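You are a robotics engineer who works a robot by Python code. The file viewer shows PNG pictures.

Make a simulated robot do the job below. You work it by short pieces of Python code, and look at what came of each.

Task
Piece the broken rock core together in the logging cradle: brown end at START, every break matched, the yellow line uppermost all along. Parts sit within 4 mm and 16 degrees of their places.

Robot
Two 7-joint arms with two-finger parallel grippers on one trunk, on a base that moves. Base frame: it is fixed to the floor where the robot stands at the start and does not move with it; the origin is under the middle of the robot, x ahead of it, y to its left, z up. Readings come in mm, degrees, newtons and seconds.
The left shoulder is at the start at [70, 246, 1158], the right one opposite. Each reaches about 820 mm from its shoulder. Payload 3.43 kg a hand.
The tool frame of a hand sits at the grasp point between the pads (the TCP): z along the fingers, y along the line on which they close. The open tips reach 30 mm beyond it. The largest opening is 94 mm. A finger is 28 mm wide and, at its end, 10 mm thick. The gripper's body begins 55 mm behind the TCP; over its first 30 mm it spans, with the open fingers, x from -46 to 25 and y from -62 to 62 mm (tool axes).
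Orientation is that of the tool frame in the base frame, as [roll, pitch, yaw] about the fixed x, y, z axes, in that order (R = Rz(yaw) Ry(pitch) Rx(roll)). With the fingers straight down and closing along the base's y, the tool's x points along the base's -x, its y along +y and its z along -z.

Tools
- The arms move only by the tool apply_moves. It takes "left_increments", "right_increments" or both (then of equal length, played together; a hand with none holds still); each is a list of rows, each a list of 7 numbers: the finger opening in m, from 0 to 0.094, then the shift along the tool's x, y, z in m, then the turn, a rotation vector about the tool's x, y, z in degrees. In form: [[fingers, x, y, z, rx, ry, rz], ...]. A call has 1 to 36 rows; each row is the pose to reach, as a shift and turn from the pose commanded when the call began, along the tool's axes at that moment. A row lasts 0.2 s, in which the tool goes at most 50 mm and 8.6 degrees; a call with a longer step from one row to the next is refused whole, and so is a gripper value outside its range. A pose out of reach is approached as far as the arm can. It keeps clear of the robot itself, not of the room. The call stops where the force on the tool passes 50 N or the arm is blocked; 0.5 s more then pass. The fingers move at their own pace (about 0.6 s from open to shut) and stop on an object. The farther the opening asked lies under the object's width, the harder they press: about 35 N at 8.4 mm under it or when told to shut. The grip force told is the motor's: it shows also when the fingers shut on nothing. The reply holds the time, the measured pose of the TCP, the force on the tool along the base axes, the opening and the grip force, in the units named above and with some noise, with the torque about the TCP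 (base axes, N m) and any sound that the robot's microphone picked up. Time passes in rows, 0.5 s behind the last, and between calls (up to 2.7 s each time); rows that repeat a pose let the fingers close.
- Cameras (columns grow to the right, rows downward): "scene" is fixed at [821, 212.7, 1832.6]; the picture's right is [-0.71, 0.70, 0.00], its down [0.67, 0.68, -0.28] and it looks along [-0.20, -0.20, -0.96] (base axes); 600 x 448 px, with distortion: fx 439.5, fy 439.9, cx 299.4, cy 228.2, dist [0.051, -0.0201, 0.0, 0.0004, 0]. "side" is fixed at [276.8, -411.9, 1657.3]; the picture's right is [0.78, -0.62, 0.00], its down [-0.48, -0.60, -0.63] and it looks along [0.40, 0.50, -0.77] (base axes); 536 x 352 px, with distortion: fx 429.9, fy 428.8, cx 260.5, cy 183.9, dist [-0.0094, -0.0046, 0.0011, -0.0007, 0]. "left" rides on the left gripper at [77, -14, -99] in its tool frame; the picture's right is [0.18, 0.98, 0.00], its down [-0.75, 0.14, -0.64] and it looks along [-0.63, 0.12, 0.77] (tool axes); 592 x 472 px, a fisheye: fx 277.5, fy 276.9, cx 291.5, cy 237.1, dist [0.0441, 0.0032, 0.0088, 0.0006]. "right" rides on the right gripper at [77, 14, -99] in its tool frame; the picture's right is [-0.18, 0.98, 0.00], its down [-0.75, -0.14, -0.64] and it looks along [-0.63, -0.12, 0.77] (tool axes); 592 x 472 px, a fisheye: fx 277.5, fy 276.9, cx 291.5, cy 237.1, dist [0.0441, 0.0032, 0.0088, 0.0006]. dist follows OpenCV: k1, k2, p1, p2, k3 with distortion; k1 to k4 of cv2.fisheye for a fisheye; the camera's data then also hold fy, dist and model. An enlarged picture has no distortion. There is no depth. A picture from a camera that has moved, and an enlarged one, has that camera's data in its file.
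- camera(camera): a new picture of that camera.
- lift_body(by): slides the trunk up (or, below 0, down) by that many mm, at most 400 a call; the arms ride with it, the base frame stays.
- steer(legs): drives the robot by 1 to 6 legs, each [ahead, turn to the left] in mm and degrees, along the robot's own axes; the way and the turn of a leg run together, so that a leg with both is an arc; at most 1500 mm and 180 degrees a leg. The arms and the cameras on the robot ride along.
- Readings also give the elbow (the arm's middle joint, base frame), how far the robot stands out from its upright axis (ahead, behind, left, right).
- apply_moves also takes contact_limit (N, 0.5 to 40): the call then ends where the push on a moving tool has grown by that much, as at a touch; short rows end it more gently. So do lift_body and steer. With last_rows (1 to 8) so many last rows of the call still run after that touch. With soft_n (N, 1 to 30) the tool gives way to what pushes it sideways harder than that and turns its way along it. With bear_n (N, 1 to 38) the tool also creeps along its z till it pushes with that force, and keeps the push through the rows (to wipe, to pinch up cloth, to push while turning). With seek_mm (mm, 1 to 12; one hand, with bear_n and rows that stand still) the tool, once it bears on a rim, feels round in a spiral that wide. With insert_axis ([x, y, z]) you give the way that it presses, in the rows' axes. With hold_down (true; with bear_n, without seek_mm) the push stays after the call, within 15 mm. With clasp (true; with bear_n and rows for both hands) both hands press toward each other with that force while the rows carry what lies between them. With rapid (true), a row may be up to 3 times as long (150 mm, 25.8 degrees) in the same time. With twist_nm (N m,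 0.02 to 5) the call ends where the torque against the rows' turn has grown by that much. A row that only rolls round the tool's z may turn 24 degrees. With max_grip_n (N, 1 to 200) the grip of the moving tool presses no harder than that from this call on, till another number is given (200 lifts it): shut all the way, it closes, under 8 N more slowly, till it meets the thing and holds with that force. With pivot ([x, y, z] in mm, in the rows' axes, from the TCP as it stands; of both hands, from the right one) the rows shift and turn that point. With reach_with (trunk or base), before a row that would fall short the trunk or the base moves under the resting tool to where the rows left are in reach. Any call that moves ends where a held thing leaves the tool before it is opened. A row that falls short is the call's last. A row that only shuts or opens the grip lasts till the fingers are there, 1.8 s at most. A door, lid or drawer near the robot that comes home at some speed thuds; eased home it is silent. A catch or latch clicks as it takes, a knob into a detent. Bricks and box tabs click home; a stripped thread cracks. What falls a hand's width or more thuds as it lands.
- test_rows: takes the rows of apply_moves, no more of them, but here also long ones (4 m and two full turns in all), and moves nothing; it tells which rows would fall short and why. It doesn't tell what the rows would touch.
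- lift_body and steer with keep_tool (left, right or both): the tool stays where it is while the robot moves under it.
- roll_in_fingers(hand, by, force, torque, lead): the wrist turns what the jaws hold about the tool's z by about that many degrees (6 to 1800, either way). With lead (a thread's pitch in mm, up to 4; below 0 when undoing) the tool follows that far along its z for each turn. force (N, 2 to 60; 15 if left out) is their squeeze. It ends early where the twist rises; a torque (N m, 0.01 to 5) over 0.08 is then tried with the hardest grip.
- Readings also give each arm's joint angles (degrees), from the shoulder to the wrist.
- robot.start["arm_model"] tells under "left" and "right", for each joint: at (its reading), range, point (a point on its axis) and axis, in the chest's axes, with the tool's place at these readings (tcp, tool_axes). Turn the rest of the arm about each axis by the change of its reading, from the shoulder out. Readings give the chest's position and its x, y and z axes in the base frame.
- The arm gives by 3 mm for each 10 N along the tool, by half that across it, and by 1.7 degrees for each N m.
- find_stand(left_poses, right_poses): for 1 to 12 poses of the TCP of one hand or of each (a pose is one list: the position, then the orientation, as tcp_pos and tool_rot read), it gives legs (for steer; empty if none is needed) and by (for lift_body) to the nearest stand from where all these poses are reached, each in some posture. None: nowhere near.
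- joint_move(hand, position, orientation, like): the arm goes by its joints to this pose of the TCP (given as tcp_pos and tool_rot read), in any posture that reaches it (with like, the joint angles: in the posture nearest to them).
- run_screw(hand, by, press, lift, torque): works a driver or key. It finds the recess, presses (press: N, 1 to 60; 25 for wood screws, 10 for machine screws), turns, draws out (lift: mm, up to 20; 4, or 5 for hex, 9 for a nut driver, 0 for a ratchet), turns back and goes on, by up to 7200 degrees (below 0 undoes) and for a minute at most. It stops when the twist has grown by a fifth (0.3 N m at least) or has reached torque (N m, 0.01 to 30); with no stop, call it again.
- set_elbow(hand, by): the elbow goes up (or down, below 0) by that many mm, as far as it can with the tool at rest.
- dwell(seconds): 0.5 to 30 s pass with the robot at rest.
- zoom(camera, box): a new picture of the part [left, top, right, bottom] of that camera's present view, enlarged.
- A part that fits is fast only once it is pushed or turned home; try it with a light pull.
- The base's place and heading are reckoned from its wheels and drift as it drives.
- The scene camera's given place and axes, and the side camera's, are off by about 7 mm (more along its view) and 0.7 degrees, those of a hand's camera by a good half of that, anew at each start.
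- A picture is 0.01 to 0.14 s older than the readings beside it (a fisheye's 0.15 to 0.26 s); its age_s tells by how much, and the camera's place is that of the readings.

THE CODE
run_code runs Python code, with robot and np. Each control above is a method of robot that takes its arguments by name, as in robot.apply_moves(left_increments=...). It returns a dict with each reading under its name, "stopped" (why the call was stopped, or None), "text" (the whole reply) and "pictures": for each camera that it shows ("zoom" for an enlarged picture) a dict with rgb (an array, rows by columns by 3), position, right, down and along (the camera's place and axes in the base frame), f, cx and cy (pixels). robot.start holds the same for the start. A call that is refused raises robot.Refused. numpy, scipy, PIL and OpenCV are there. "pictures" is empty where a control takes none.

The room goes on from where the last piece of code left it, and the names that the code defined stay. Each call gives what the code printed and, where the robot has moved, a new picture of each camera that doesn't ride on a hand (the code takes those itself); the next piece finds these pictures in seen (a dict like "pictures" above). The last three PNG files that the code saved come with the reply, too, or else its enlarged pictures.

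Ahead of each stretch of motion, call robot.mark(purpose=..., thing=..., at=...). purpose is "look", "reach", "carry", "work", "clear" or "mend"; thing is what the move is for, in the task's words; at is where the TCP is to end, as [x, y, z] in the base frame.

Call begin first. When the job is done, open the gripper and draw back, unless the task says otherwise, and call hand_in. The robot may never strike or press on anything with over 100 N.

Request:
begin()

```text
The code runs in /workdir/runs/start0.
t: 0.0
left_tcp_pos: [509.6, 267.4, 1195.1]
left_tool_rot: [180.0, 0.0, 180.0]
left_contact_force: [0.0, -0.3, -0.8]
left_ft_torque: [-0.02, -0.02, 0.01]
left_opening: 93.7
left_finger_force: 0.0
left_joint angles: [163.3, 14.2, 10.2, 86.5, 12.0, -95.1, 37.8]
left_elbow: [181.2, 309.6, 1420.4]
right_tcp_pos: [346.6, -91.6, 1134.0]
right_tool_rot: [180.0, 0.0, 180.0]
right_contact_force: [-0.3, 0.4, 0.3]
right_ft_torque: [0.01, 0.01, -0.02]
right_opening: 94.1
right_finger_force: 0.1
right_joint angles: [144.6, 37.7, 66.9, 121.7, 102.5, 98.3, -138.2]
right_elbow: [222.1, -403.7, 1353.7]
trunk travel left (down, up): [-738.0, 102.0]
robot x, y, heading: [-0.9, -1.0, -0.2]
stands out: [569.0, 272.0, 374.0, 474.0]
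chest position: [0.4, 1.6, 1158.2]
chest axes: [[1.0, 0.0, -0.0001], [0.0, 1.0, 0.0], [0.0001, 0.0, 1.0]]
at 0 s; pictures: scene, side
```

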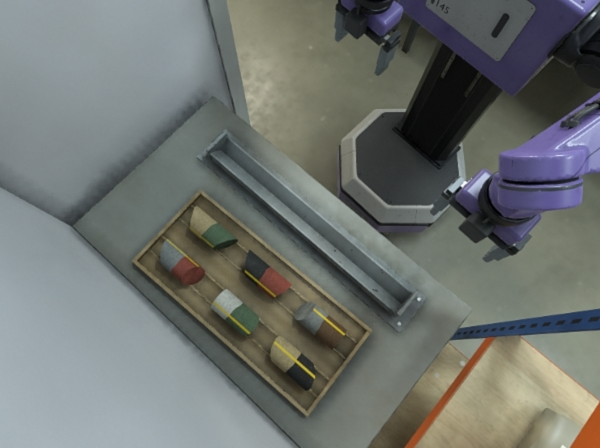

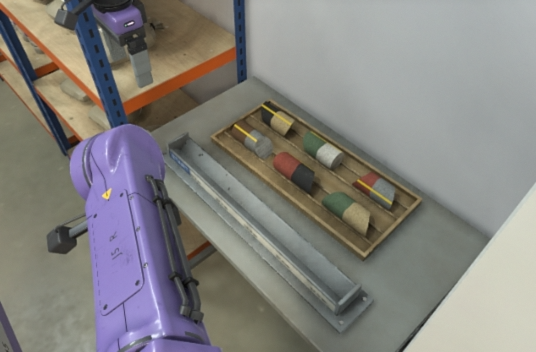

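```python
print(robot.start.keys())
print(robot.start['arm_model'])
from PIL import Image
def sv(p,name):
    Image.fromarray(p['rgb'].astype(np.uint8)).save(name)
z1=robot.zoom(camera='scene',box=[120,170,390,430])
print(z1['text'])
print({k:(v if k!='rgb' else v.shape) for k,v in z1['pictures']['zoom'].items()})
z2=robot.zoom(camera='side',box=[200,80,440,270])
z3=robot.zoom(camera='side',box=[150,120,390,345])
print({k:(v if k!='rgb' else v.shape) for k,v in robot.start['pictures']['scene'].items()})
```

```text
dict_keys(['stopped', 'text', 't', 'left_tcp_pos', 'left_tool_rot', 'left_contact_force', 'left_ft_torque', 'left_opening', 'left_finger_force', 'left_joint angles', 'left_elbow', 'right_tcp_pos', 'right_tool_rot', 'right_contact_force', 'right_ft_torque', 'right_opening', 'right_finger_force', 'right_joint angles', 'right_elbow', 'trunk travel left (down, up)', 'robot x, y, heading', 'stands out', 'chest position', 'chest axes', 'pictures', 'arm_model'])
{'left': {'at': [163.31, 14.2, 10.23, 86.5, 11.97, -95.06, 37.85], 'range': [[-66.0, 170.0], [-23.0, 147.0], [-147.0, 147.0], [2.0, 144.0], [-164.0, 164.0], [-164.0, 164.0], [-172.0, 172.0]], 'point': [[69.9, 177.0, 0.1], [69.9, 246.3, 0.1], [94.0, 267.6, 80.7], [178.8, 312.2, 261.8], [289.1, 302.9, 270.1], [509.8, 267.2, 228.3], [509.9, 267.2, 173.3]], 'axis': [[0.0, -1.0, 0.0], [-0.9579, 0.0, 0.2871], [-0.2783, -0.2452, -0.9287], [0.1009, 0.954, -0.2822], [-0.9704, 0.1569, 0.1836], [-0.5314, -0.6838, 0.5], [-0.0004, 0.0, 1.0]], 'slides': [False, False, False, False, False, False, False], 'tcp': [509.9, 267.2, 38.3], 'tool_axes': [[-1.0, -0.0002, -0.0004], [-0.0002, 1.0, 0.0], [0.0004, 0.0, -1.0]]}, 'right': {'at': [144.59, 37.72, 66.88, 121.7, 102.54, 98.26, -138.17], 'range': [[-66.0, 170.0], [-23.0, 147.0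], [-147.0, 147.0], [2.0, 144.0], [-164.0, 164.0], [-164.0, 164.0], [-172.0, 172.0]], 'point': [[69.9, -177.1, 0.1], [69.9, -246.3, 0.1], [109.7, -299.4, 56.1], [221.7, -401.9, 193.6], [276.4, -305.3, 198.3], [346.7, -91.4, 165.9], [346.7, -91.4, 110.9]], 'axis': [[0.0, -1.0, 0.0], [0.8151, 0.0, -0.5793], [0.4583, -0.6119, 0.6447], [-0.6104, 0.3106, 0.7287], [0.3089, 0.9404, -0.1421], [-0.5768, 0.6457, -0.5003], [0.0005, 0.0002, -1.0]], 'slides': [False, False, False, False, False, False, False], 'tcp': [346.8, -91.4, -24.1], 'tool_axes': [[-1.0, 0.0007, -0.0005], [0.0007, 1.0, 0.0002], [0.0005, 0.0002, -1.0]]}}
1.73 times; it has an f, cx and cy of its own
{'position': array([ 821. ,  212.7, 1832.6]), 'right': array([-0.711 ,  0.7032,  0.    ]), 'down': array([ 0.6746,  0.6821, -0.2823]), 'along': array([-0.1985, -0.2007, -0.9593]), 'f': 762.1, 'cx': 375.9, 'cy': 100.5, 'age_s': 0.028, 'rgb': (447, 600, 3)}
{'position': array([ 821. ,  212.7, 1832.6]), 'right': array([-0.711 ,  0.7032,  0.    ]), 'down': array([ 0.6746,  0.6821, -0.2823]), 'along': array([-0.1985, -0.2007, -0.9593]), 'f': 439.5, 'cx': 299.4, 'cy': 228.2, 'fy': 439.9, 'dist': array([ 0.051 , -0.0201,  0.    ,  0.0004,  0.    ]), 'model': 'radial', 'age_s': 0.028, 'rgb': (448, 600, 3)}
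at 0 s; pictures: 002_zoom.png, 003_zoom.png, 004_zoom.png
```

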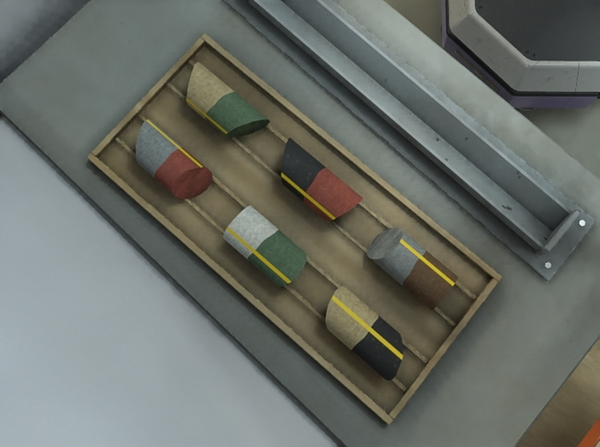

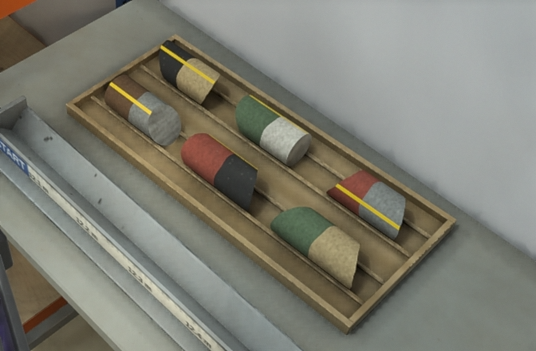

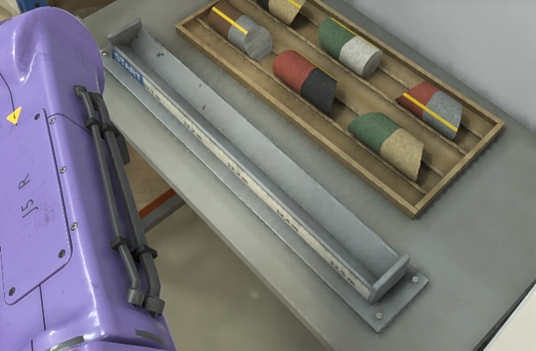

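```python
import cv2, pickle
cs={'A':(320,324),'B':(181,262),'C':(265,274),'D':(294,362),'E':(212,228),'F':(235,312)}
cd={'A':(253,139),'B':(375,188),'C':(294,172),'D':(278,119),'E':(347,212),'F':(323,150)}
Z={}
for k in cs:
    x,y=cs[k]; Z['sc'+k]=robot.zoom(camera='scene',box=[x-50,y-37,x+50,y+37])['pictures']['zoom']
    x,y=cd[k]; Z['sd'+k]=robot.zoom(camera='side',box=[x-45,y-29,x+45,y+29])['pictures']['zoom']
def mosaic(ims,nc):
    rows=[np.hstack(ims[i:i+nc]) for i in range(0,len(ims),nc)]
    return np.vstack(rows)
Image.fromarray(mosaic([Z['sc'+k]['rgb'] for k in 'ABCDEF'],3)).save('sc.png')
Image.fromarray(mosaic([Z['sd'+k]['rgb'] for k in 'ABCDEF'],3)).save('sd.png')
for k in Z: print(k,Z[k]['f'],Z[k]['cx'],Z[k]['cy'],Z[k]['rgb'].shape)
```

```text
scA 2641.0 176.5 -349.6 (447, 600, 3)
sdA 2559.1 312.3 443.6 (351, 536, 3)
scB 2661.8 1013.4 19.4 (447, 600, 3)
sdB 2551.9 -412.8 151.4 (351, 536, 3)
scC 2641.0 506.3 -51.2 (447, 600, 3)
sdC 2556.7 68.5 246.4 (351, 536, 3)
scD 2645.3 332.2 -576.6 (447, 600, 3)
sdD 2559.1 163.4 563.3 (351, 536, 3)
scE 2651.7 825.4 224.5 (447, 600, 3)
sdE 2556.7 -247.2 8.0 (351, 536, 3)
scF 2647.4 686.5 -279.2 (447, 600, 3)
sdF 2554.3 -103.9 377.7 (351, 536, 3)
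at 0 s; pictures: sc.png, sd.png
```

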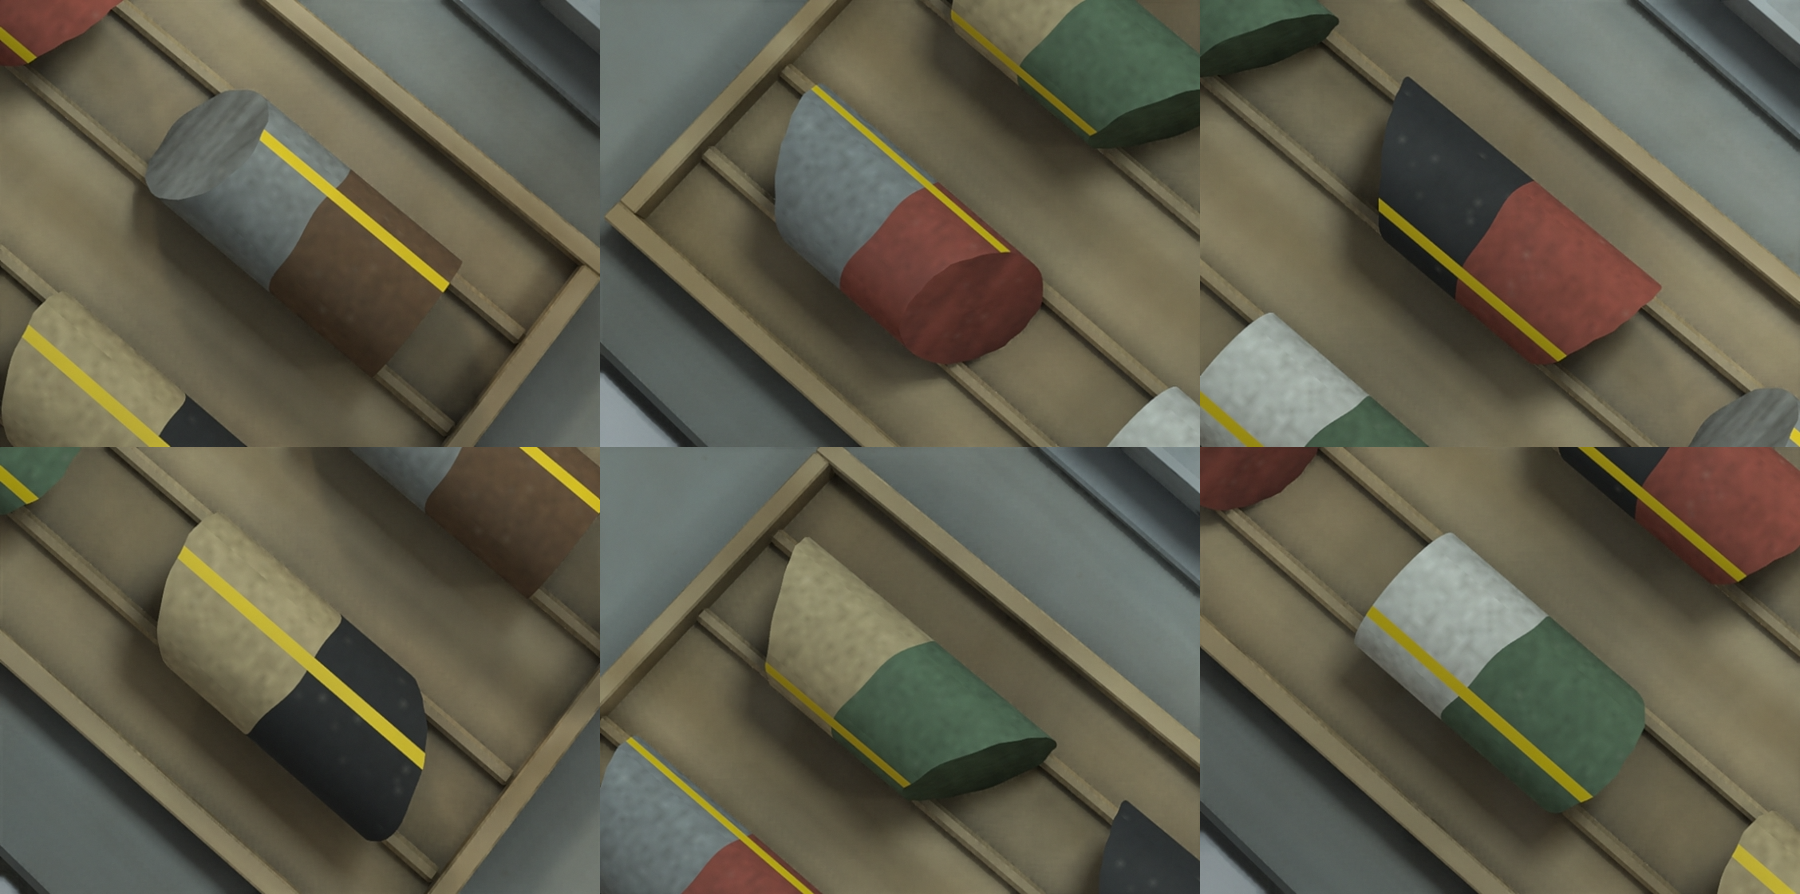

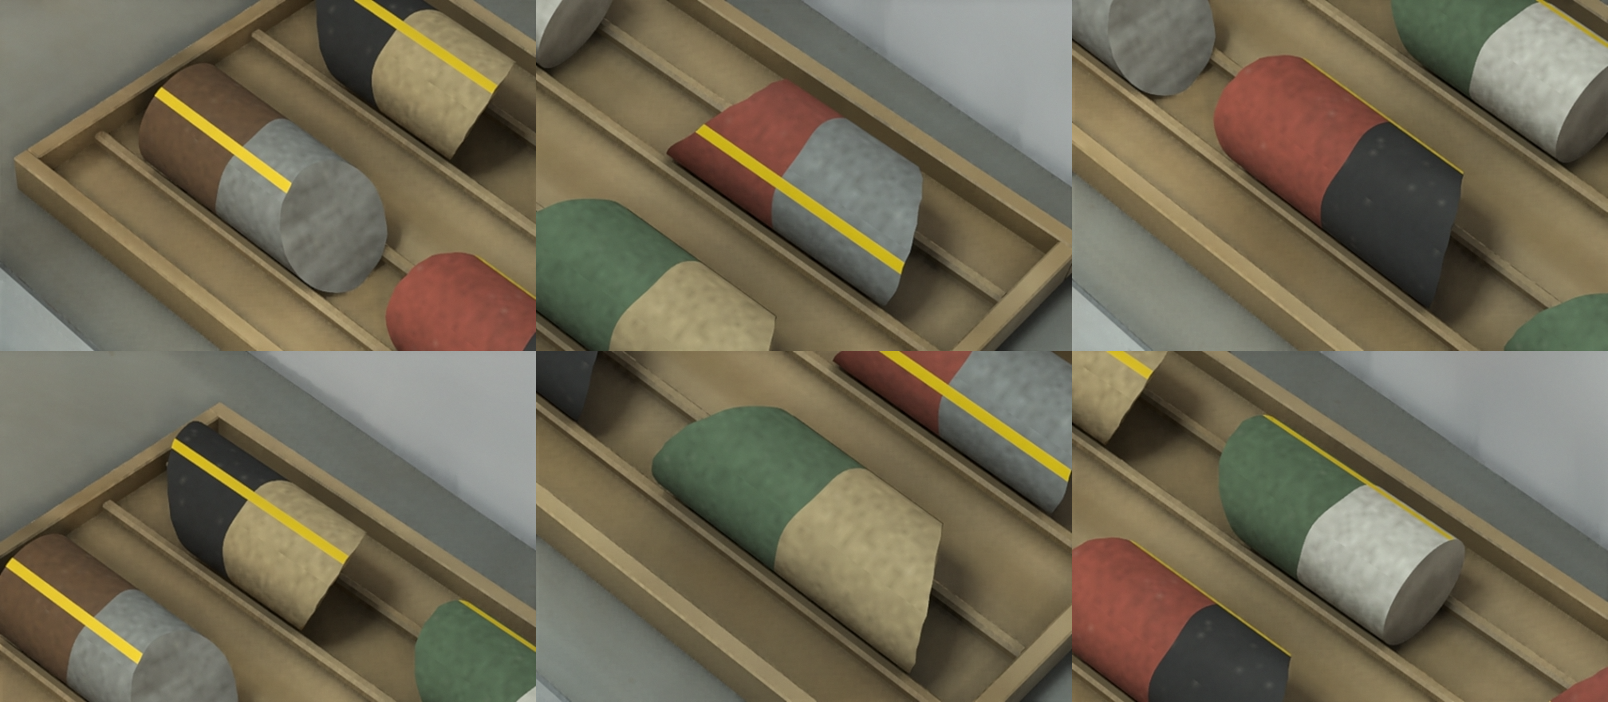

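```python
def zz(cam,x,y,s=1):
    w,h=(50,37) if cam=='scene' else (45,29)
    w=int(w*s);h=int(h*s)
    return robot.zoom(camera=cam,box=[x-w,y-h,x+w,y+h])['pictures']['zoom']
Z['scS']=zz('scene',400,305);Z['scN']=zz('scene',222,155);Z['scM']=zz('scene',310,230);Z['scT']=zz('scene',310,400)
Z['sdS']=zz('side',190,158);Z['sdN']=zz('side',345,305);Z['sdM']=zz('side',260,225);Z['sdT']=zz('side',385,232)
Image.fromarray(mosaic([Z['sc'+k]['rgb'] for k in 'SNMT'],2)).save('sc.png')
Image.fromarray(mosaic([Z['sd'+k]['rgb'] for k in 'SNMT'],2)).save('sd.png')
```

```text
at 0 s; pictures: sc.png, sd.png
```

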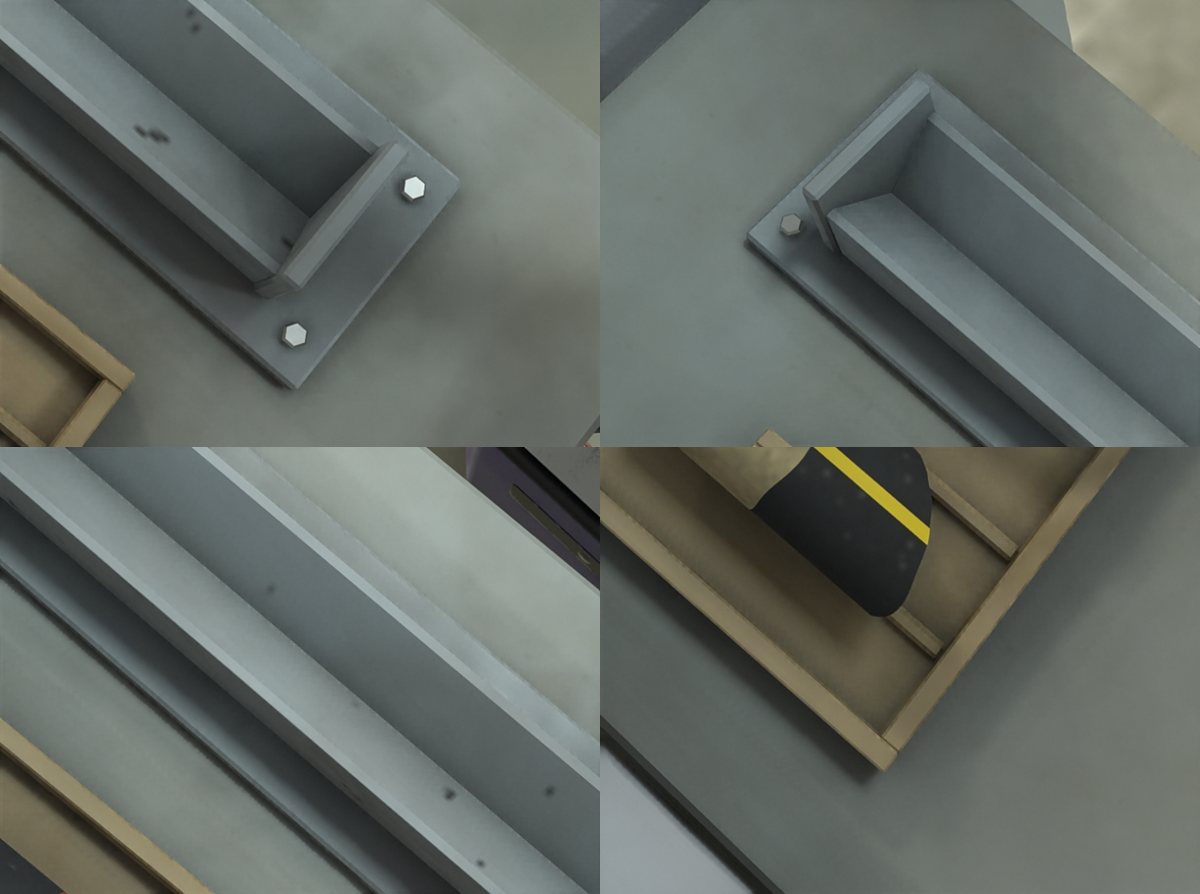

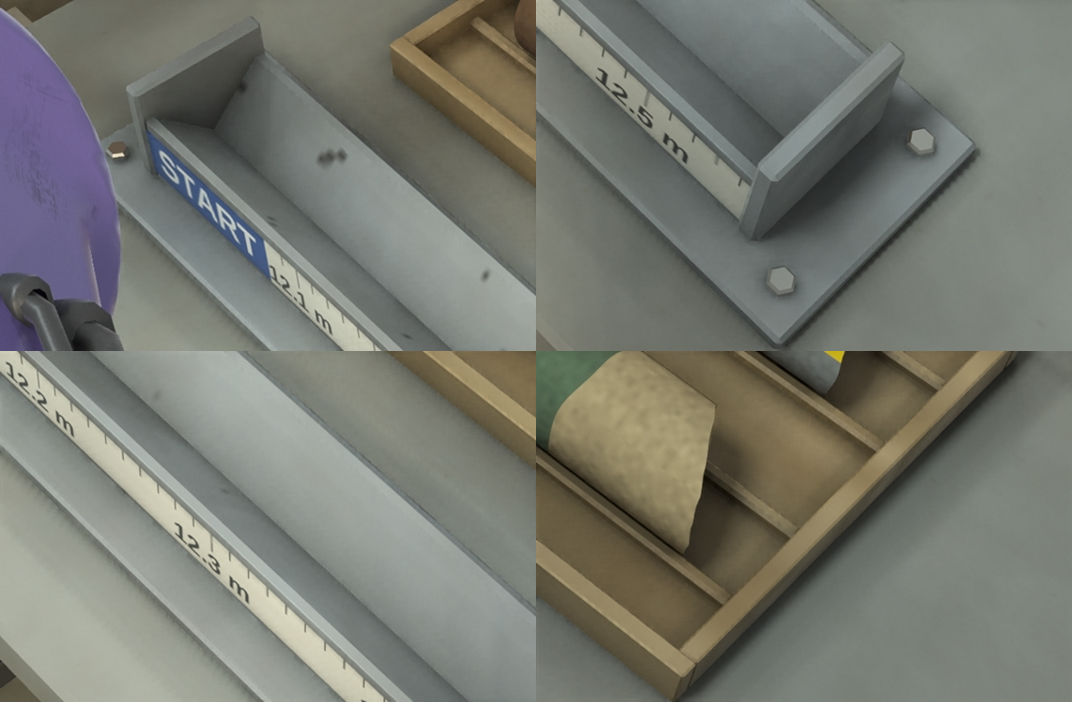

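```python
L0=robot.camera(camera='left')['pictures']['left'];R0=robot.camera(camera='right')['pictures']['right']
Image.fromarray(np.hstack([L0['rgb'],R0['rgb']])).save('hands.png')
print({k:v for k,v in L0.items() if k!='rgb'});print({k:v for k,v in R0.items() if k!='rgb'})
def ray(p,u,v):
    x=(u-p['cx'])/p['f'];y=(v-p['cy'])/p.get('fy',p['f'])
    if 'dist' in p:
        K=np.array([[p['f'],0,p['cx']],[0,p['fy'],p['cy']],[0,0,1.]])
        pt=np.array([[[u,v]]],float)
        if p['model']=='radial': x,y=cv2.undistortPoints(pt,K,np.array(p['dist']))[0,0]
        else: x,y=cv2.fisheye.undistortPoints(pt,K,np.array(p['dist'])[:4])[0,0]
    d=x*p['right']+y*p['down']+p['along']
    return np.array(p['position'],float),d/np.linalg.norm(d)
def tri(*obs):
    A=np.zeros((3,3));b=np.zeros(3);rs=[]
    for p,u,v in obs:
        o,d=ray(p,u,v);M=np.eye(3)-np.outer(d,d);A+=M;b+=M@o;rs.append((o,M))
    X=np.linalg.solve(A,b)
    return X.round(1),[round(float(np.linalg.norm(M@(X-o))),1) for o,M in rs]
print('boltS near',tri((Z['scS'],414,188),(Z['sdS'],119,150)))
print('boltN far',tri((Z['scN'],190,224),(Z['sdN'],922-536,141)))
print('V bottom S',tri((Z['scS'],309,218),(Z['sdS'],214,129)))
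print('plate corner N far',tri((Z['scN'],147,236),(Z['sdN'],974-536,144)))
print('tray corner',tri((Z['scS'],134,374),(Z['sdS'],391,44)))
print('A line',tri((Z['scA'],263,135),(Z['sdA'],289,188)),tri((Z['scA'],447,288),(Z['sdA'],158,92)))
print('B line',tri((Z['scB'],214,88),(Z['sdB'],902-536,268)),tri((Z['scB'],406,251),(Z['sdB'],700-536,128)))
print('D line',tri((Z['scD'],183,552-447),(Z['sdD'],346,559-351)),tri((Z['scD'],424,763-447),(Z['sdD'],174,442-351)))
```

```text
{'position': array([ 433.1,  251. , 1295.6]), 'right': array([-1.851e-01,  9.827e-01,  6.000e-04]), 'down': array([0.7538, 0.1416, 0.6417]), 'along': array([ 0.6305,  0.1192, -0.7669]), 'f': 277.5, 'cx': 291.5, 'cy': 237.1, 'fy': 276.9, 'dist': array([0.0441, 0.0032, 0.0088, 0.0006]), 'model': 'fisheye', 'age_s': 0.227}
{'position': array([ 269.7,  -78.5, 1233. ]), 'right': array([1.844e-01, 9.829e-01, 9.000e-04]), 'down': array([ 0.7534, -0.1419,  0.642 ]), 'along': array([ 0.6311, -0.1177, -0.7667]), 'f': 277.5, 'cx': 291.5, 'cy': 237.1, 'fy': 276.9, 'dist': array([0.0441, 0.0032, 0.0088, 0.0006]), 'model': 'fisheye', 'age_s': 0.191}
boltS near (array([551. , 308.2, 880.6]), [2.7, 2.7])
boltN far (array([ 655. , -266.7,  885. ]), [6.1, 6.1])
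V bottom S (array([586.6, 288.8, 885.9]), [3.1, 3.1])
plate corner N far (array([ 669.6, -277. ,  880.4]), [6.1, 6.1])
tray corner (array([671. , 281.5, 889.5]), [3.0, 3.0])
A line (array([730.4, 167.5, 923.5]), [3.2, 3.2]) (array([722.6, 246.5, 923.1]), [3.0, 3.0])
B line (array([ 848. , -157.2,  915.4]), [5.4, 5.4]) (array([838.6, -65.3, 915.3]), [4.6, 4.6])
D line (array([832.2, 158. , 926.4]), [3.1, 3.1]) (array([822.6, 260.9, 926.1]), [3.0, 3.0])
at 0 s; pictures: hands.png
```

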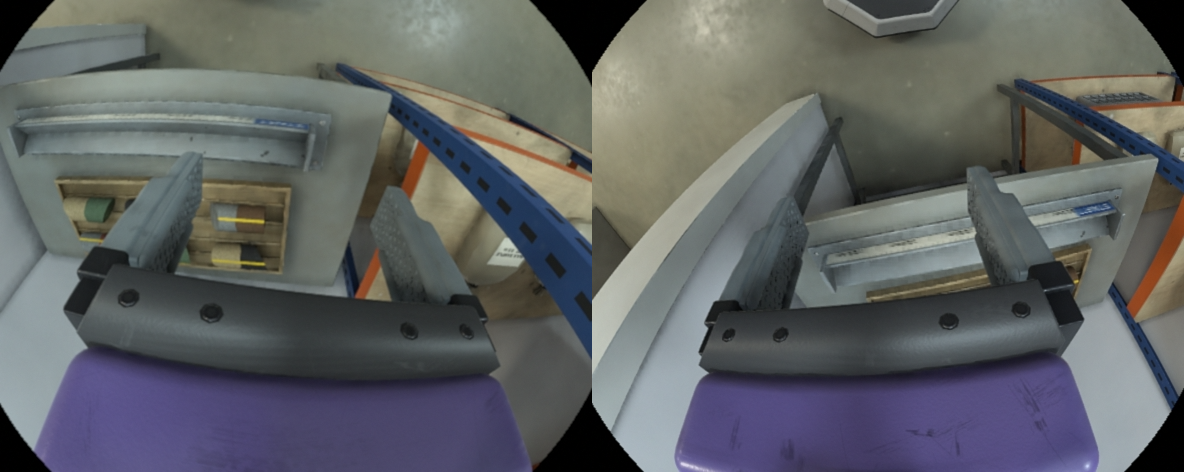

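```python
def zh(cam,x,y,w=50,h=40):
    return robot.zoom(camera=cam,box=[max(0,x-w),y-h,x+w,y+h])['pictures']['zoom']
Z['lS']=zh('left',295,148);Z['lN']=zh('left',55,145);Z['lA']=zh('left',250,232,60,48);Z['lE']=zh('left',95,205)
Z['rS']=zh('right',490,225);Z['rN']=zh('right',262,268)
Image.fromarray(mosaic([Z[k]['rgb'] for k in ['lS','lN','lA','lE']],2)).save('l.png')
Image.fromarray(mosaic([Z[k]['rgb'] for k in ['rS','rN']],2)).save('r.png')
for k in ['lS','lN','lA','lE','rS','rN']: print(k,{a:(v if a!='rgb' else v.shape) for a,v in Z[k].items()})
```

```text
lS {'position': array([ 433.1,  251. , 1295.6]), 'right': array([-1.851e-01,  9.827e-01,  6.000e-04]), 'down': array([0.7538, 0.1416, 0.6417]), 'along': array([ 0.6305,  0.1192, -0.7669]), 'f': 1523.0, 'cx': 274.7, 'cy': 815.7, 'age_s': 0.227, 'rgb': (592, 592, 3)}
lN {'position': array([ 433.1,  251. , 1295.6]), 'right': array([-1.851e-01,  9.827e-01,  6.000e-04]), 'down': array([0.7538, 0.1416, 0.6417]), 'along': array([ 0.6305,  0.1192, -0.7669]), 'f': 692.0, 'cx': 1133.7, 'cy': 633.7, 'age_s': 0.227, 'rgb': (592, 592, 3)}
lA {'position': array([ 433.1,  251. , 1295.6]), 'right': array([-1.851e-01,  9.827e-01,  6.000e-04]), 'down': array([0.7538, 0.1416, 0.6417]), 'along': array([ 0.6305,  0.1192, -0.7669]), 'f': 1309.4, 'cx': 503.5, 'cy': 321.8, 'age_s': 0.227, 'rgb': (592, 592, 3)}
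lE {'position': array([ 433.1,  251. , 1295.6]), 'right': array([-1.851e-01,  9.827e-01,  6.000e-04]), 'down': array([0.7538, 0.1416, 0.6417]), 'along': array([ 0.6305,  0.1192, -0.7669]), 'f': 975.0, 'cx': 1152.0, 'cy': 446.5, 'age_s': 0.227, 'rgb': (592, 592, 3)}
rS {'position': array([ 269.7,  -78.5, 1233. ]), 'right': array([1.844e-01, 9.829e-01, 9.000e-04]), 'down': array([ 0.7534, -0.1419,  0.642 ]), 'along': array([ 0.6311, -0.1177, -0.7667]), 'f': 988.8, 'cx': -577.6, 'cy': 353.5, 'age_s': 0.191, 'rgb': (592, 592, 3)}
rN {'position': array([ 269.7,  -78.5, 1233. ]), 'right': array([1.844e-01, 9.829e-01, 9.000e-04]), 'down': array([ 0.7534, -0.1419,  0.642 ]), 'along': array([ 0.6311, -0.1177, -0.7667]), 'f': 1579.3, 'cx': 472.5, 'cy': 110.9, 'age_s': 0.191, 'rgb': (592, 592, 3)}
at 0 s; pictures: l.png, r.png
```

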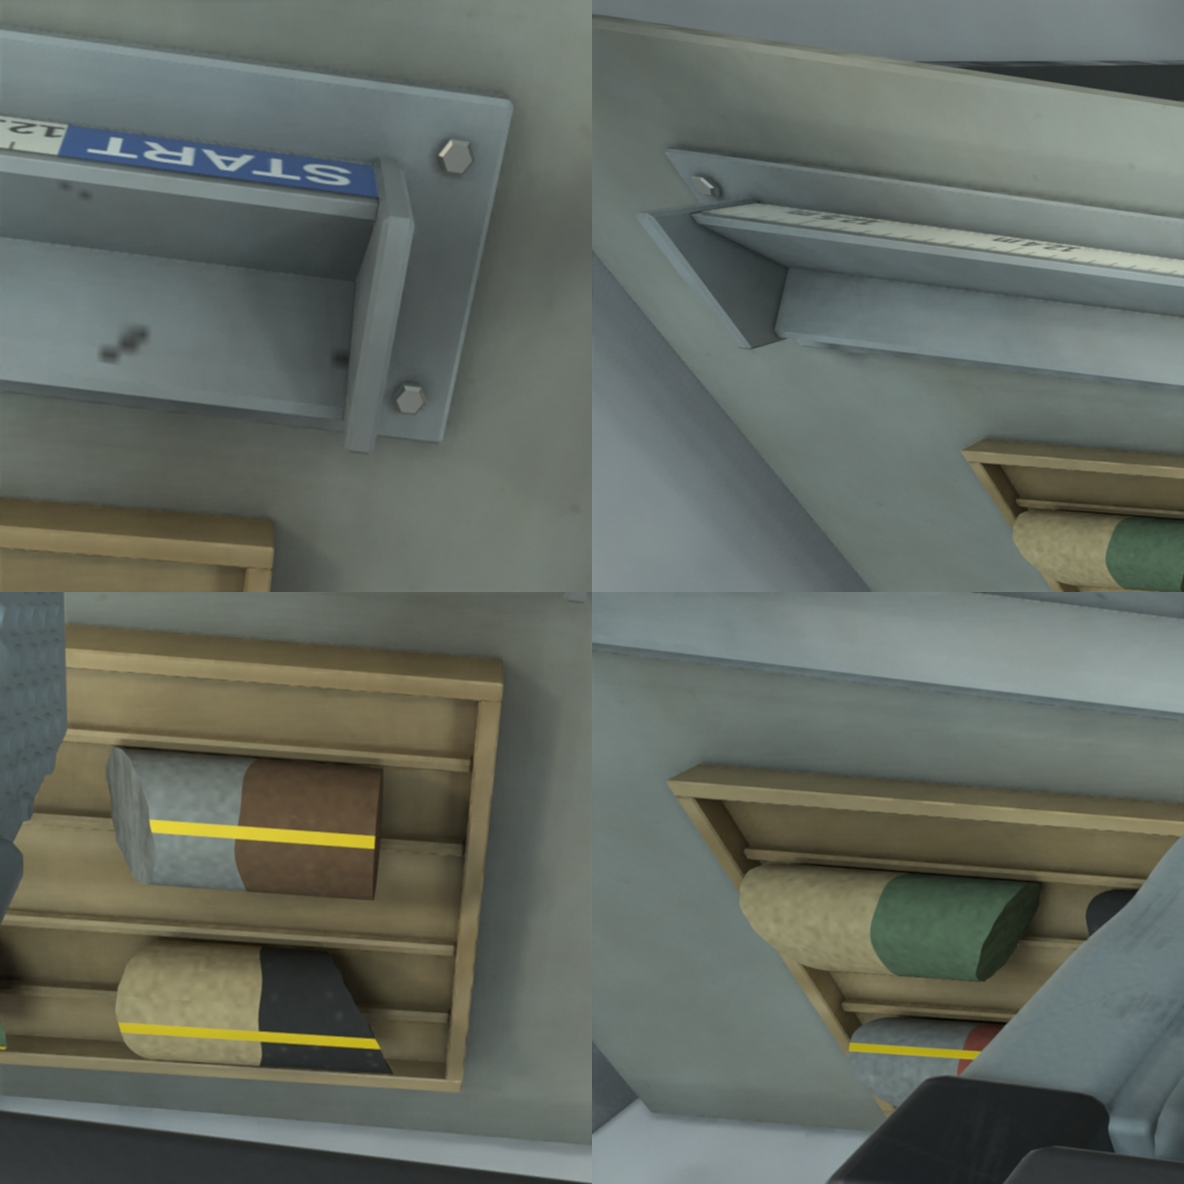

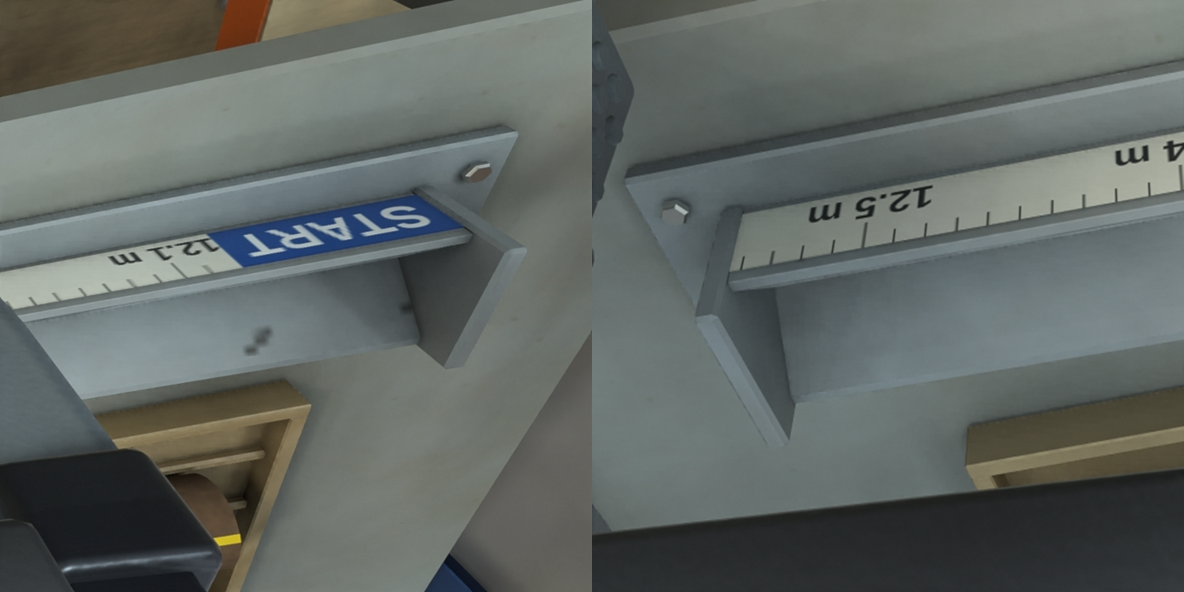

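```python
from scipy.optimize import least_squares
from scipy.spatial.transform import Rotation as Rot
from scipy import ndimage as ndi
def yellow(p):
    a=p['rgb'].astype(float)
    return (a[...,0]>100)&(a[...,1]>90)&(a[...,2]<0.45*a[...,1])&(a[...,1]>0.75*a[...,0])
def lines(p,minpx=100):
    m=yellow(p);lab,n=ndi.label(m,np.ones((3,3)));out=[]
    for i in range(1,n+1):
        ys,xs=np.nonzero(lab==i)
        if len(xs)<minpx: continue
        P=np.c_[xs,ys].astype(float);c=P.mean(0);u,s,vt=np.linalg.svd(P-c,full_matrices=False);d=vt[0]
        if d[0]<0:d=-d
        t=(P-c)@d;w=(P-c)@vt[1];mid=np.abs(w)<1.0
        out.append(((c+d*(t[mid].min()-.3)).round(1),(c+d*(t[mid].max()+.3)).round(1),round(len(xs)/(t[mid].max()-t[mid].min()),1)))
    return out
for k in ['scA','scB','scC','scD','scE','scF','sdA','sdB','sdD','sdF','lA','lE','rS']:
    print(k,lines(Z[k]))
```

```text
scA [(array([-0.7, 31.4]), array([31.7, 59.8]), np.float64(10.2)), (array([261.5, 134.1]), array([446. , 287.5]), np.float64(11.4)), (array([ 25.6, 331.1]), array([160.6, 446.9]), np.float64(12.6))]
scB [(array([350.4,  13.2]), array([493.1, 133.3]), np.float64(6.9)), (array([213.1,  86.4]), array([405.7, 251.8]), np.float64(6.4))]
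scC [(array([178.2, 203.5]), array([362.2, 358.3]), np.float64(10.1)), (array([ -0.7, 397.4]), array([ 55.9, 446.5]), np.float64(10.5)), (array([593.4, 429.6]), array([598.4, 445.5]), np.float64(6.2))]
scD [(array([526.3,  -0.9]), array([599.7,  59.6]), np.float64(12.4)), (array([-0.6, 24.2]), array([33.1, 54.4]), np.float64(12.3)), (array([180.9, 104.6]), array([423.7, 314.6]), np.float64(13.2))]
scE [(array([164.4, 218.3]), array([307.1, 338.4]), np.float64(6.8)), (array([ 27.5, 291.1]), array([208.8, 446.7]), np.float64(6.3))]
scF [(array([384.4,  -0.9]), array([542.2, 131.3]), np.float64(10.1)), (array([168.3, 162.3]), array([387. , 352.4]), np.float64(11.5)), (array([535.1, 403.4]), array([586.9, 446.6]), np.float64(12.5))]
sdA [(array([361.2,  -0.8]), array([495.2,  89.3]), np.float64(9.8)), (array([157. ,  90.5]), array([288.1, 187.4]), np.float64(11.5))]
sdB [(array([163. , 127.4]), array([366.7, 268.6]), np.float64(11.2))]
sdD [(array([171.7,  90.9]), array([345.7, 208.9]), np.float64(10.1)), (array([  8.2, 210.2]), array([139.3, 307.1]), np.float64(11.6)), (array([461.7, 248.9]), array([535.8, 298.3]), np.float64(4.8))]
sdF [(array([40.1, -0.7]), array([78.6, 23.7]), np.float64(9.2)), (array([193.8,  63.7]), array([378.4, 186.9]), np.float64(3.8))]
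lA [(array([150.7, 233.6]), array([374.4, 250.1]), np.float64(13.2)), (array([118.6, 434.9]), array([378.3, 451.8]), np.float64(10.1))]
lE [(array([256.7, 454.5]), array([385.2, 462.9]), np.float64(7.7))]
rS [(array([215.7, 541. ]), array([240.3, 538. ]), np.float64(9.8))]
at 0 s; pictures: none, as the robot has not moved
```

```python
def camof(k): return 'scene' if k.startswith('sc') else 'side' if k.startswith('sd') else 'left' if k[0]=='l' else 'right'
CAMS=['scene','side','left','right']
CAL={c:np.zeros(6) for c in CAMS}
def campose(k,cal=None):
    p=Z[k];c=(cal or CAL)[camof(k)]
    R=np.c_[p['right'],p['down'],p['along']]
    u,s,vt=np.linalg.svd(R);R=u@vt
    return np.array(p['position'])+R@c[:3], R@Rot.from_rotvec(np.radians(c[3:])).as_matrix()
def proj(k,X,cal=None):
    o,R=campose(k,cal);p=Z[k];q=(np.atleast_2d(X)-o)@R
    return np.c_[p['f']*q[:,0]/q[:,2]+p['cx'],p['f']*q[:,1]/q[:,2]+p['cy']]
def rayk(k,u,v):
    o,R=campose(k);p=Z[k];d=R@np.array([(u-p['cx'])/p['f'],(v-p['cy'])/p['f'],1]);return o,d/np.linalg.norm(d)
def trik(obs):
    A=np.zeros((3,3));b=np.zeros(3);rs=[]
    for k,u,v in obs:
        o,d=rayk(k,u,v);M=np.eye(3)-np.outer(d,d);A+=M;b+=M@o;rs.append((o,M))
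    X=np.linalg.solve(A,b)
    return X,[round(float(np.linalg.norm(M@(X-o))),1) for o,M in rs]
def onz(k,u,v,z):
    o,d=rayk(k,u,v);return o+d*(z-o[2])/d[2]
OBS={'bSn':[('scS',414,188),('sdS',119,149),('lS',456,157),('rS',478,173)],
'bSf':[('scS',294,334),('lS',410,400)],
'bNf':[('scN',190,224),('sdN',386,139)],
'bNn':[('sdN',245,278),('lN',110,186),('rN',81,213)],
'VS':[('scS',309,218),('sdS',214,129),('lS',354,281)],
'VN':[('scN',292,192),('lN',198,266)],
'stain':[('scS',141,131),('sdS',341,156),('lS',110,354),('rS',251,349)],
'tNL':[('scS',134,374),('sdS',391,44),('lS',274,549),('lA',503,91),('rS',310,404)],
'tNR':[('scE',224,1),('sdT',153,326),('lE',77,190),('rN',374,467)],
'tFL':[('scT',284,323),('sdD',220,52),('lA',461,499)],
'A0':[('scA',446,287.5),('sdA',157,90.5),('lA',374.4,250.1),('rS',240.3,538)],
'A1':[('scA',261.5,134.1),('sdA',288.1,187.4),('lA',150.7,233.6)],
'D0':[('scD',423.7,314.6),('sdD',171.7,90.9),('lA',378.3,451.8)],
'D1':[('scD',180.9,104.6),('sdD',345.7,208.9),('lA',118.6,434.9)],
'B0':[('scB',213.1,86.4),('sdB',366.7,268.6),('lE',256.7,454.5)],
'B1':[('scB',405.7,251.8),('sdB',163,127.4)]}
LEV=[('bSn','bSf'),('bSn','bNf'),('bSn','bNn'),('VS','VN'),('tNL','tNR'),('tNL','tFL'),('A0','A1'),('D0','D1'),('B0','B1')]
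def bundle(OBS,LEV,verbose=True):
    global CAL,PT
    names=list(OBS);X0=np.array([trik(OBS[n])[0] for n in names])
    def un(x): return {c:x[6*i:6*i+6] for i,c in enumerate(CAMS)},dict(zip(names,x[24:].reshape(-1,3)))
    def res(x):
        cal,P=un(x);r=[]
        for c in CAMS:
            s=1 if c in('scene','side') else .55
            r+=list(cal[c]/(s*np.array([4,4,6,.4,.4,.4])))
        for n in names:
            for k,u,v in OBS[n]: r+=list((proj(k,P[n],cal)[0]-[u,v])/Z[k].get('sig',1.2))
        for a,b in LEV: r.append((P[a][2]-P[b][2])/.3)
        return np.array(r)
    s=least_squares(res,np.r_[np.concatenate([CAL[c] for c in CAMS]),X0.ravel()])
    CAL,PT=un(s.x);cov=np.linalg.inv(s.jac.T@s.jac);sd=np.sqrt(np.diag(cov))[24:].reshape(-1,3)
    for c in CAMS: print(c,CAL[c].round(2))
    for n,e in zip(names,sd): print(n,PT[n].round(1),e.round(1),[(k,(proj(k,PT[n])[0]-[u,v]).round(1).tolist()) for k,u,v in OBS[n]])
bundle(OBS,LEV)
```

```text
scene [ 1.25 -1.18  2.86 -0.73  0.4   0.13]
side [ 0.16 -1.75 -2.77 -0.28  0.03 -0.02]
left [-0.75  1.08  5.35  0.09 -0.15 -0.2 ]
right [-0.13 -1.05 -4.26  0.14 -0.05 -0.21]
bSn [552.2 320.7 866. ] [2.3 2.2 3.3] [('scS', [-0.5, -1.4]), ('sdS', [-0.8, -0.8]), ('lS', [0.4, 0.3]), ('rS', [0.1, 0.8])]
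bSf [621.7 325.1 866. ] [2.5 2.2 3.3] [('scS', [0.8, -0.1]), ('lS', [-0.5, 0.4])]
bNf [ 657.9 -262.6  866.2] [2.7 2.5 3.3] [('scN', [0.4, 1.4]), ('sdN', [0.2, 1.1])]
bNn [ 588.3 -266.6  866.1] [2.5 2.5 3.3] [('sdN', [0.1, 0.6]), ('lN', [0.5, -0.2]), ('rN', [0.3, 0.3])]
VS [588.4 300.9 870.3] [2.4 2.1 3.3] [('scS', [-0.4, -0.7]), ('sdS', [0.5, 0.3]), ('lS', [0.9, 0.2])]
VN [ 621.1 -242.5  870.3] [2.6 2.5 3.3] [('scN', [0.1, 1.8]), ('lN', [-1.4, -0.5])]
stain [612.9 236.9 891.3] [2.4 1.9 3.2] [('scS', [-0.3, 0.2]), ('sdS', [0.4, -0.4]), ('lS', [-0.2, -0.5]), ('rS', [0.5, -0.1])]
tNL [674.1 293.9 873.1] [2.6 2.1 3.3] [('scS', [0.1, 2.1]), ('sdS', [-0.8, 1.0]), ('lS', [-0.6, -1.0]), ('lA', [-0.6, 0.6]), ('rS', [-0.3, -0.9])]
tNR [ 724.7 -200.9  872.7] [2.9 2.3 3.3] [('scE', [-0.5, -4.1]), ('sdT', [-1.0, -2.0]), ('lE', [1.4, 1.9]), ('rN', [-0.8, 0.0])]
tFL [890.7 315.  873.2] [3.6 2.4 3.3] [('scT', [-0.4, 0.6]), ('sdD', [-0.4, 0.4]), ('lA', [-0.2, -0.8])]
A0 [726.1 256.6 910.4] [2.7 2.  3.1] [('scA', [0.0, -0.3]), ('sdA', [0.6, -0.1]), ('lA', [0.1, 0.2]), ('rS', [0.4, -0.5])]
A1 [733.9 176.6 910.4] [2.8 1.8 3.1] [('scA', [0.2, 0.0]), ('sdA', [0.3, -0.1]), ('lA', [-0.1, -0.1])]
D0 [826.7 271.  912.9] [3.2 2.1 3.1] [('scD', [0.5, -0.1]), ('sdD', [0.6, 0.2]), ('lA', [0.0, 0.2])]
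D1 [836.9 166.1 912.9] [3.2 1.9 3.1] [('scD', [-0.5, -0.4]), ('sdD', [-0.2, -0.1]), ('lA', [0.6, -0.0])]
B0 [ 852.4 -153.1  901.2] [3.4 2.2 3.2] [('scB', [0.2, 0.7]), ('sdB', [0.2, -0.2]), ('lE', [-0.8, -0.6])]
B1 [843.2 -59.2 901.2] [3.3 2.  3.2] [('scB', [0.2, 0.0]), ('sdB', [0.2, 0.0])]
at 0 s; pictures: none, as the robot has not moved
```

```python
SIL={'A':[('scA',350,171),('scA',462,262),('scA',270,289),('scA',374,376),('sdA',284,121),('sdA',217,208),('lA',252,166),('lA',382,176),('lA',245,299),('lA',374,307)],
'B':[('scB',337,183),('scB',241,287),('sdB',307,119),('sdB',239,226)],
'C':[('scC',334,181),('scC',461,287),('scC',207,77),('scC',256,297),('sdC',318,123),('sdC',252,222)],
'D':[('scD',342,169),('scD',248,288),('sdD',290,130),('sdD',228,221),('lA',260,354),('lA',262,474)],
'E':[('scE',334,195),('scE',233,288),('sdE',330,119),('sdE',241,219),('lE',305,281),('lE',305,383)],
'F':[('scF',348,169),('scF',241,270),('sdF',304,133),('sdF',228,224)]}
ROW={'A':0,'C':0,'E':0,'B':1,'D':1,'F':1}
def res(x):
    a,x0,x1,z,r=x;t=np.array([np.sin(a),-np.cos(a),0]);out=[]
    for n in SIL:
        c=np.array([(x0,x1)[ROW[n]],0,z])
        for k,u,v in SIL[n]:
            o,d=rayk(k,u,v);m=np.cross(d,t);m/=np.linalg.norm(m);out.append(abs((o-c)@m)-r)
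    for n in ['A0','A1','B0','B1','D0','D1']:
        c=np.array([(x0,x1)[ROW[n[0]]],0,z]);out.append(np.linalg.norm(np.cross(PT[n]-c,t))-r-.2)
    return out
s=least_squares(res,[.1,760,855,885,28]);print(np.degrees(s.x[0]),s.x,np.round(s.fun,1))
ta,tx0,tx1,tz,RAD=s.x
Tt=np.array([np.sin(ta),-np.cos(ta),0]);Tn=np.array([np.cos(ta),np.sin(ta),0]);UP=np.array([0,0,1.])
def oncyl(k,u,v,c,t,r):
    o,d=rayk(k,u,v);n=np.cross(UP,t);n/=np.linalg.norm(n);w=np.cross(t,n)
    O=np.array([(o-c)@n,(o-c)@w]);D=np.array([d@n,d@w])
    a=D@D;b=O@D;disc=b*b-a*(O@O-r*r);l=(-b-np.sqrt(max(disc,0)))/a
    X=o+l*d;return (X-c)@t,np.degrees(np.arctan2((X-c)@n,(X-c)@w))
def rowc(n): return np.array([(tx0,tx1)[ROW[n]],0,tz])
LE={'A':[(261.5,134.1),(446,287.5)],'B':[(213.1,86.4),(405.7,251.8)],'C':[(178.2,203.5),(362.2,358.3)],'D':[(180.9,104.6),(423.7,314.6)],'E':[(164.4,218.3),(307.1,338.4)],'F':[(168.3,162.3),(387,352.4)]}
for n in LE: print(n,[np.round(oncyl('sc'+n,*p,rowc(n),Tt,RAD+.2),1) for p in LE[n]])
# unwrap each piece from both fixed cameras
def unwrap(k,c,t,r,s0,s1,res=3,roll=0):
    n=np.cross(UP,t);n/=np.linalg.norm(n);w=np.cross(t,n)
    S,A=np.meshgrid(np.arange(s0,s1,1/res),np.radians(np.arange(-180,180)+roll))
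    N=np.sin(A)[...,None]*n+np.cos(A)[...,None]*w;X=c+S[...,None]*t+r*N
    uv=proj(k,X.reshape(-1,3)).reshape(*S.shape,2).astype(np.float32)
    im=cv2.remap(Z[k]['rgb'],uv[...,0],uv[...,1],cv2.INTER_LINEAR)
    V=campose(k)[0]-X;V/=np.linalg.norm(V,axis=-1,keepdims=True);cosv=(V*N).sum(-1)
    return im,cosv
SM={};ims=[]
for n in 'ABCDEF':
    SM[n]=round(np.mean([oncyl('sc'+n,*p,rowc(n),Tt,RAD)[0] for p in LE[n]]))
    a,ca=unwrap('sc'+n,rowc(n),Tt,RAD,SM[n]-80,SM[n]+80);b,cb=unwrap('sd'+n,rowc(n),Tt,RAD,SM[n]-80,SM[n]+80)
    im=np.where((ca>cb)[...,None],a,b);im[np.maximum(ca,cb)<0.05]=0;ims.append(im)
Image.fromarray(mosaic(ims,3)).save('un.png');print(SM)
```

```text
5.558101390403038 [9.70071694e-02 7.63593954e+02 8.59677261e+02 8.89204050e+02
 2.45839932e+01] [-0.4  0.   0.2  0.1 -1.5 -1.1  0.9  0.9  0.3 -0.1  0.2 -0.1 -0.6 -0.1
  0.3  0.   0.  -0.  -0.7 -1.3  0.5  0.5  0.2 -1.1  1.3  0.3  0.1  0.2
  0.1 -0.1  0.1  0.6  0.4  0.3  0.4 -1.1 -0.2 -0.2  0.3  0.4 -0.2 -0.2]
A [array([-178.5,  -30.1]), array([-259.1,  -29.9])]
B [array([152.3, -63.6]), array([ 57.7, -63.2])]
C [array([-15.4,  46.6]), array([-100.8,   46.9])]
D [array([-167.8,  -15.4]), array([-272.8,  -15.1])]
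E [array([142.6,  63.5]), array([72.2, 63.6])]
F [array([-18.3,  31. ]), array([-118.4,   31. ])]
{'A': -219, 'B': 105, 'C': -58, 'D': -220, 'E': 108, 'F': -68}
at 0 s; pictures: un.png
```

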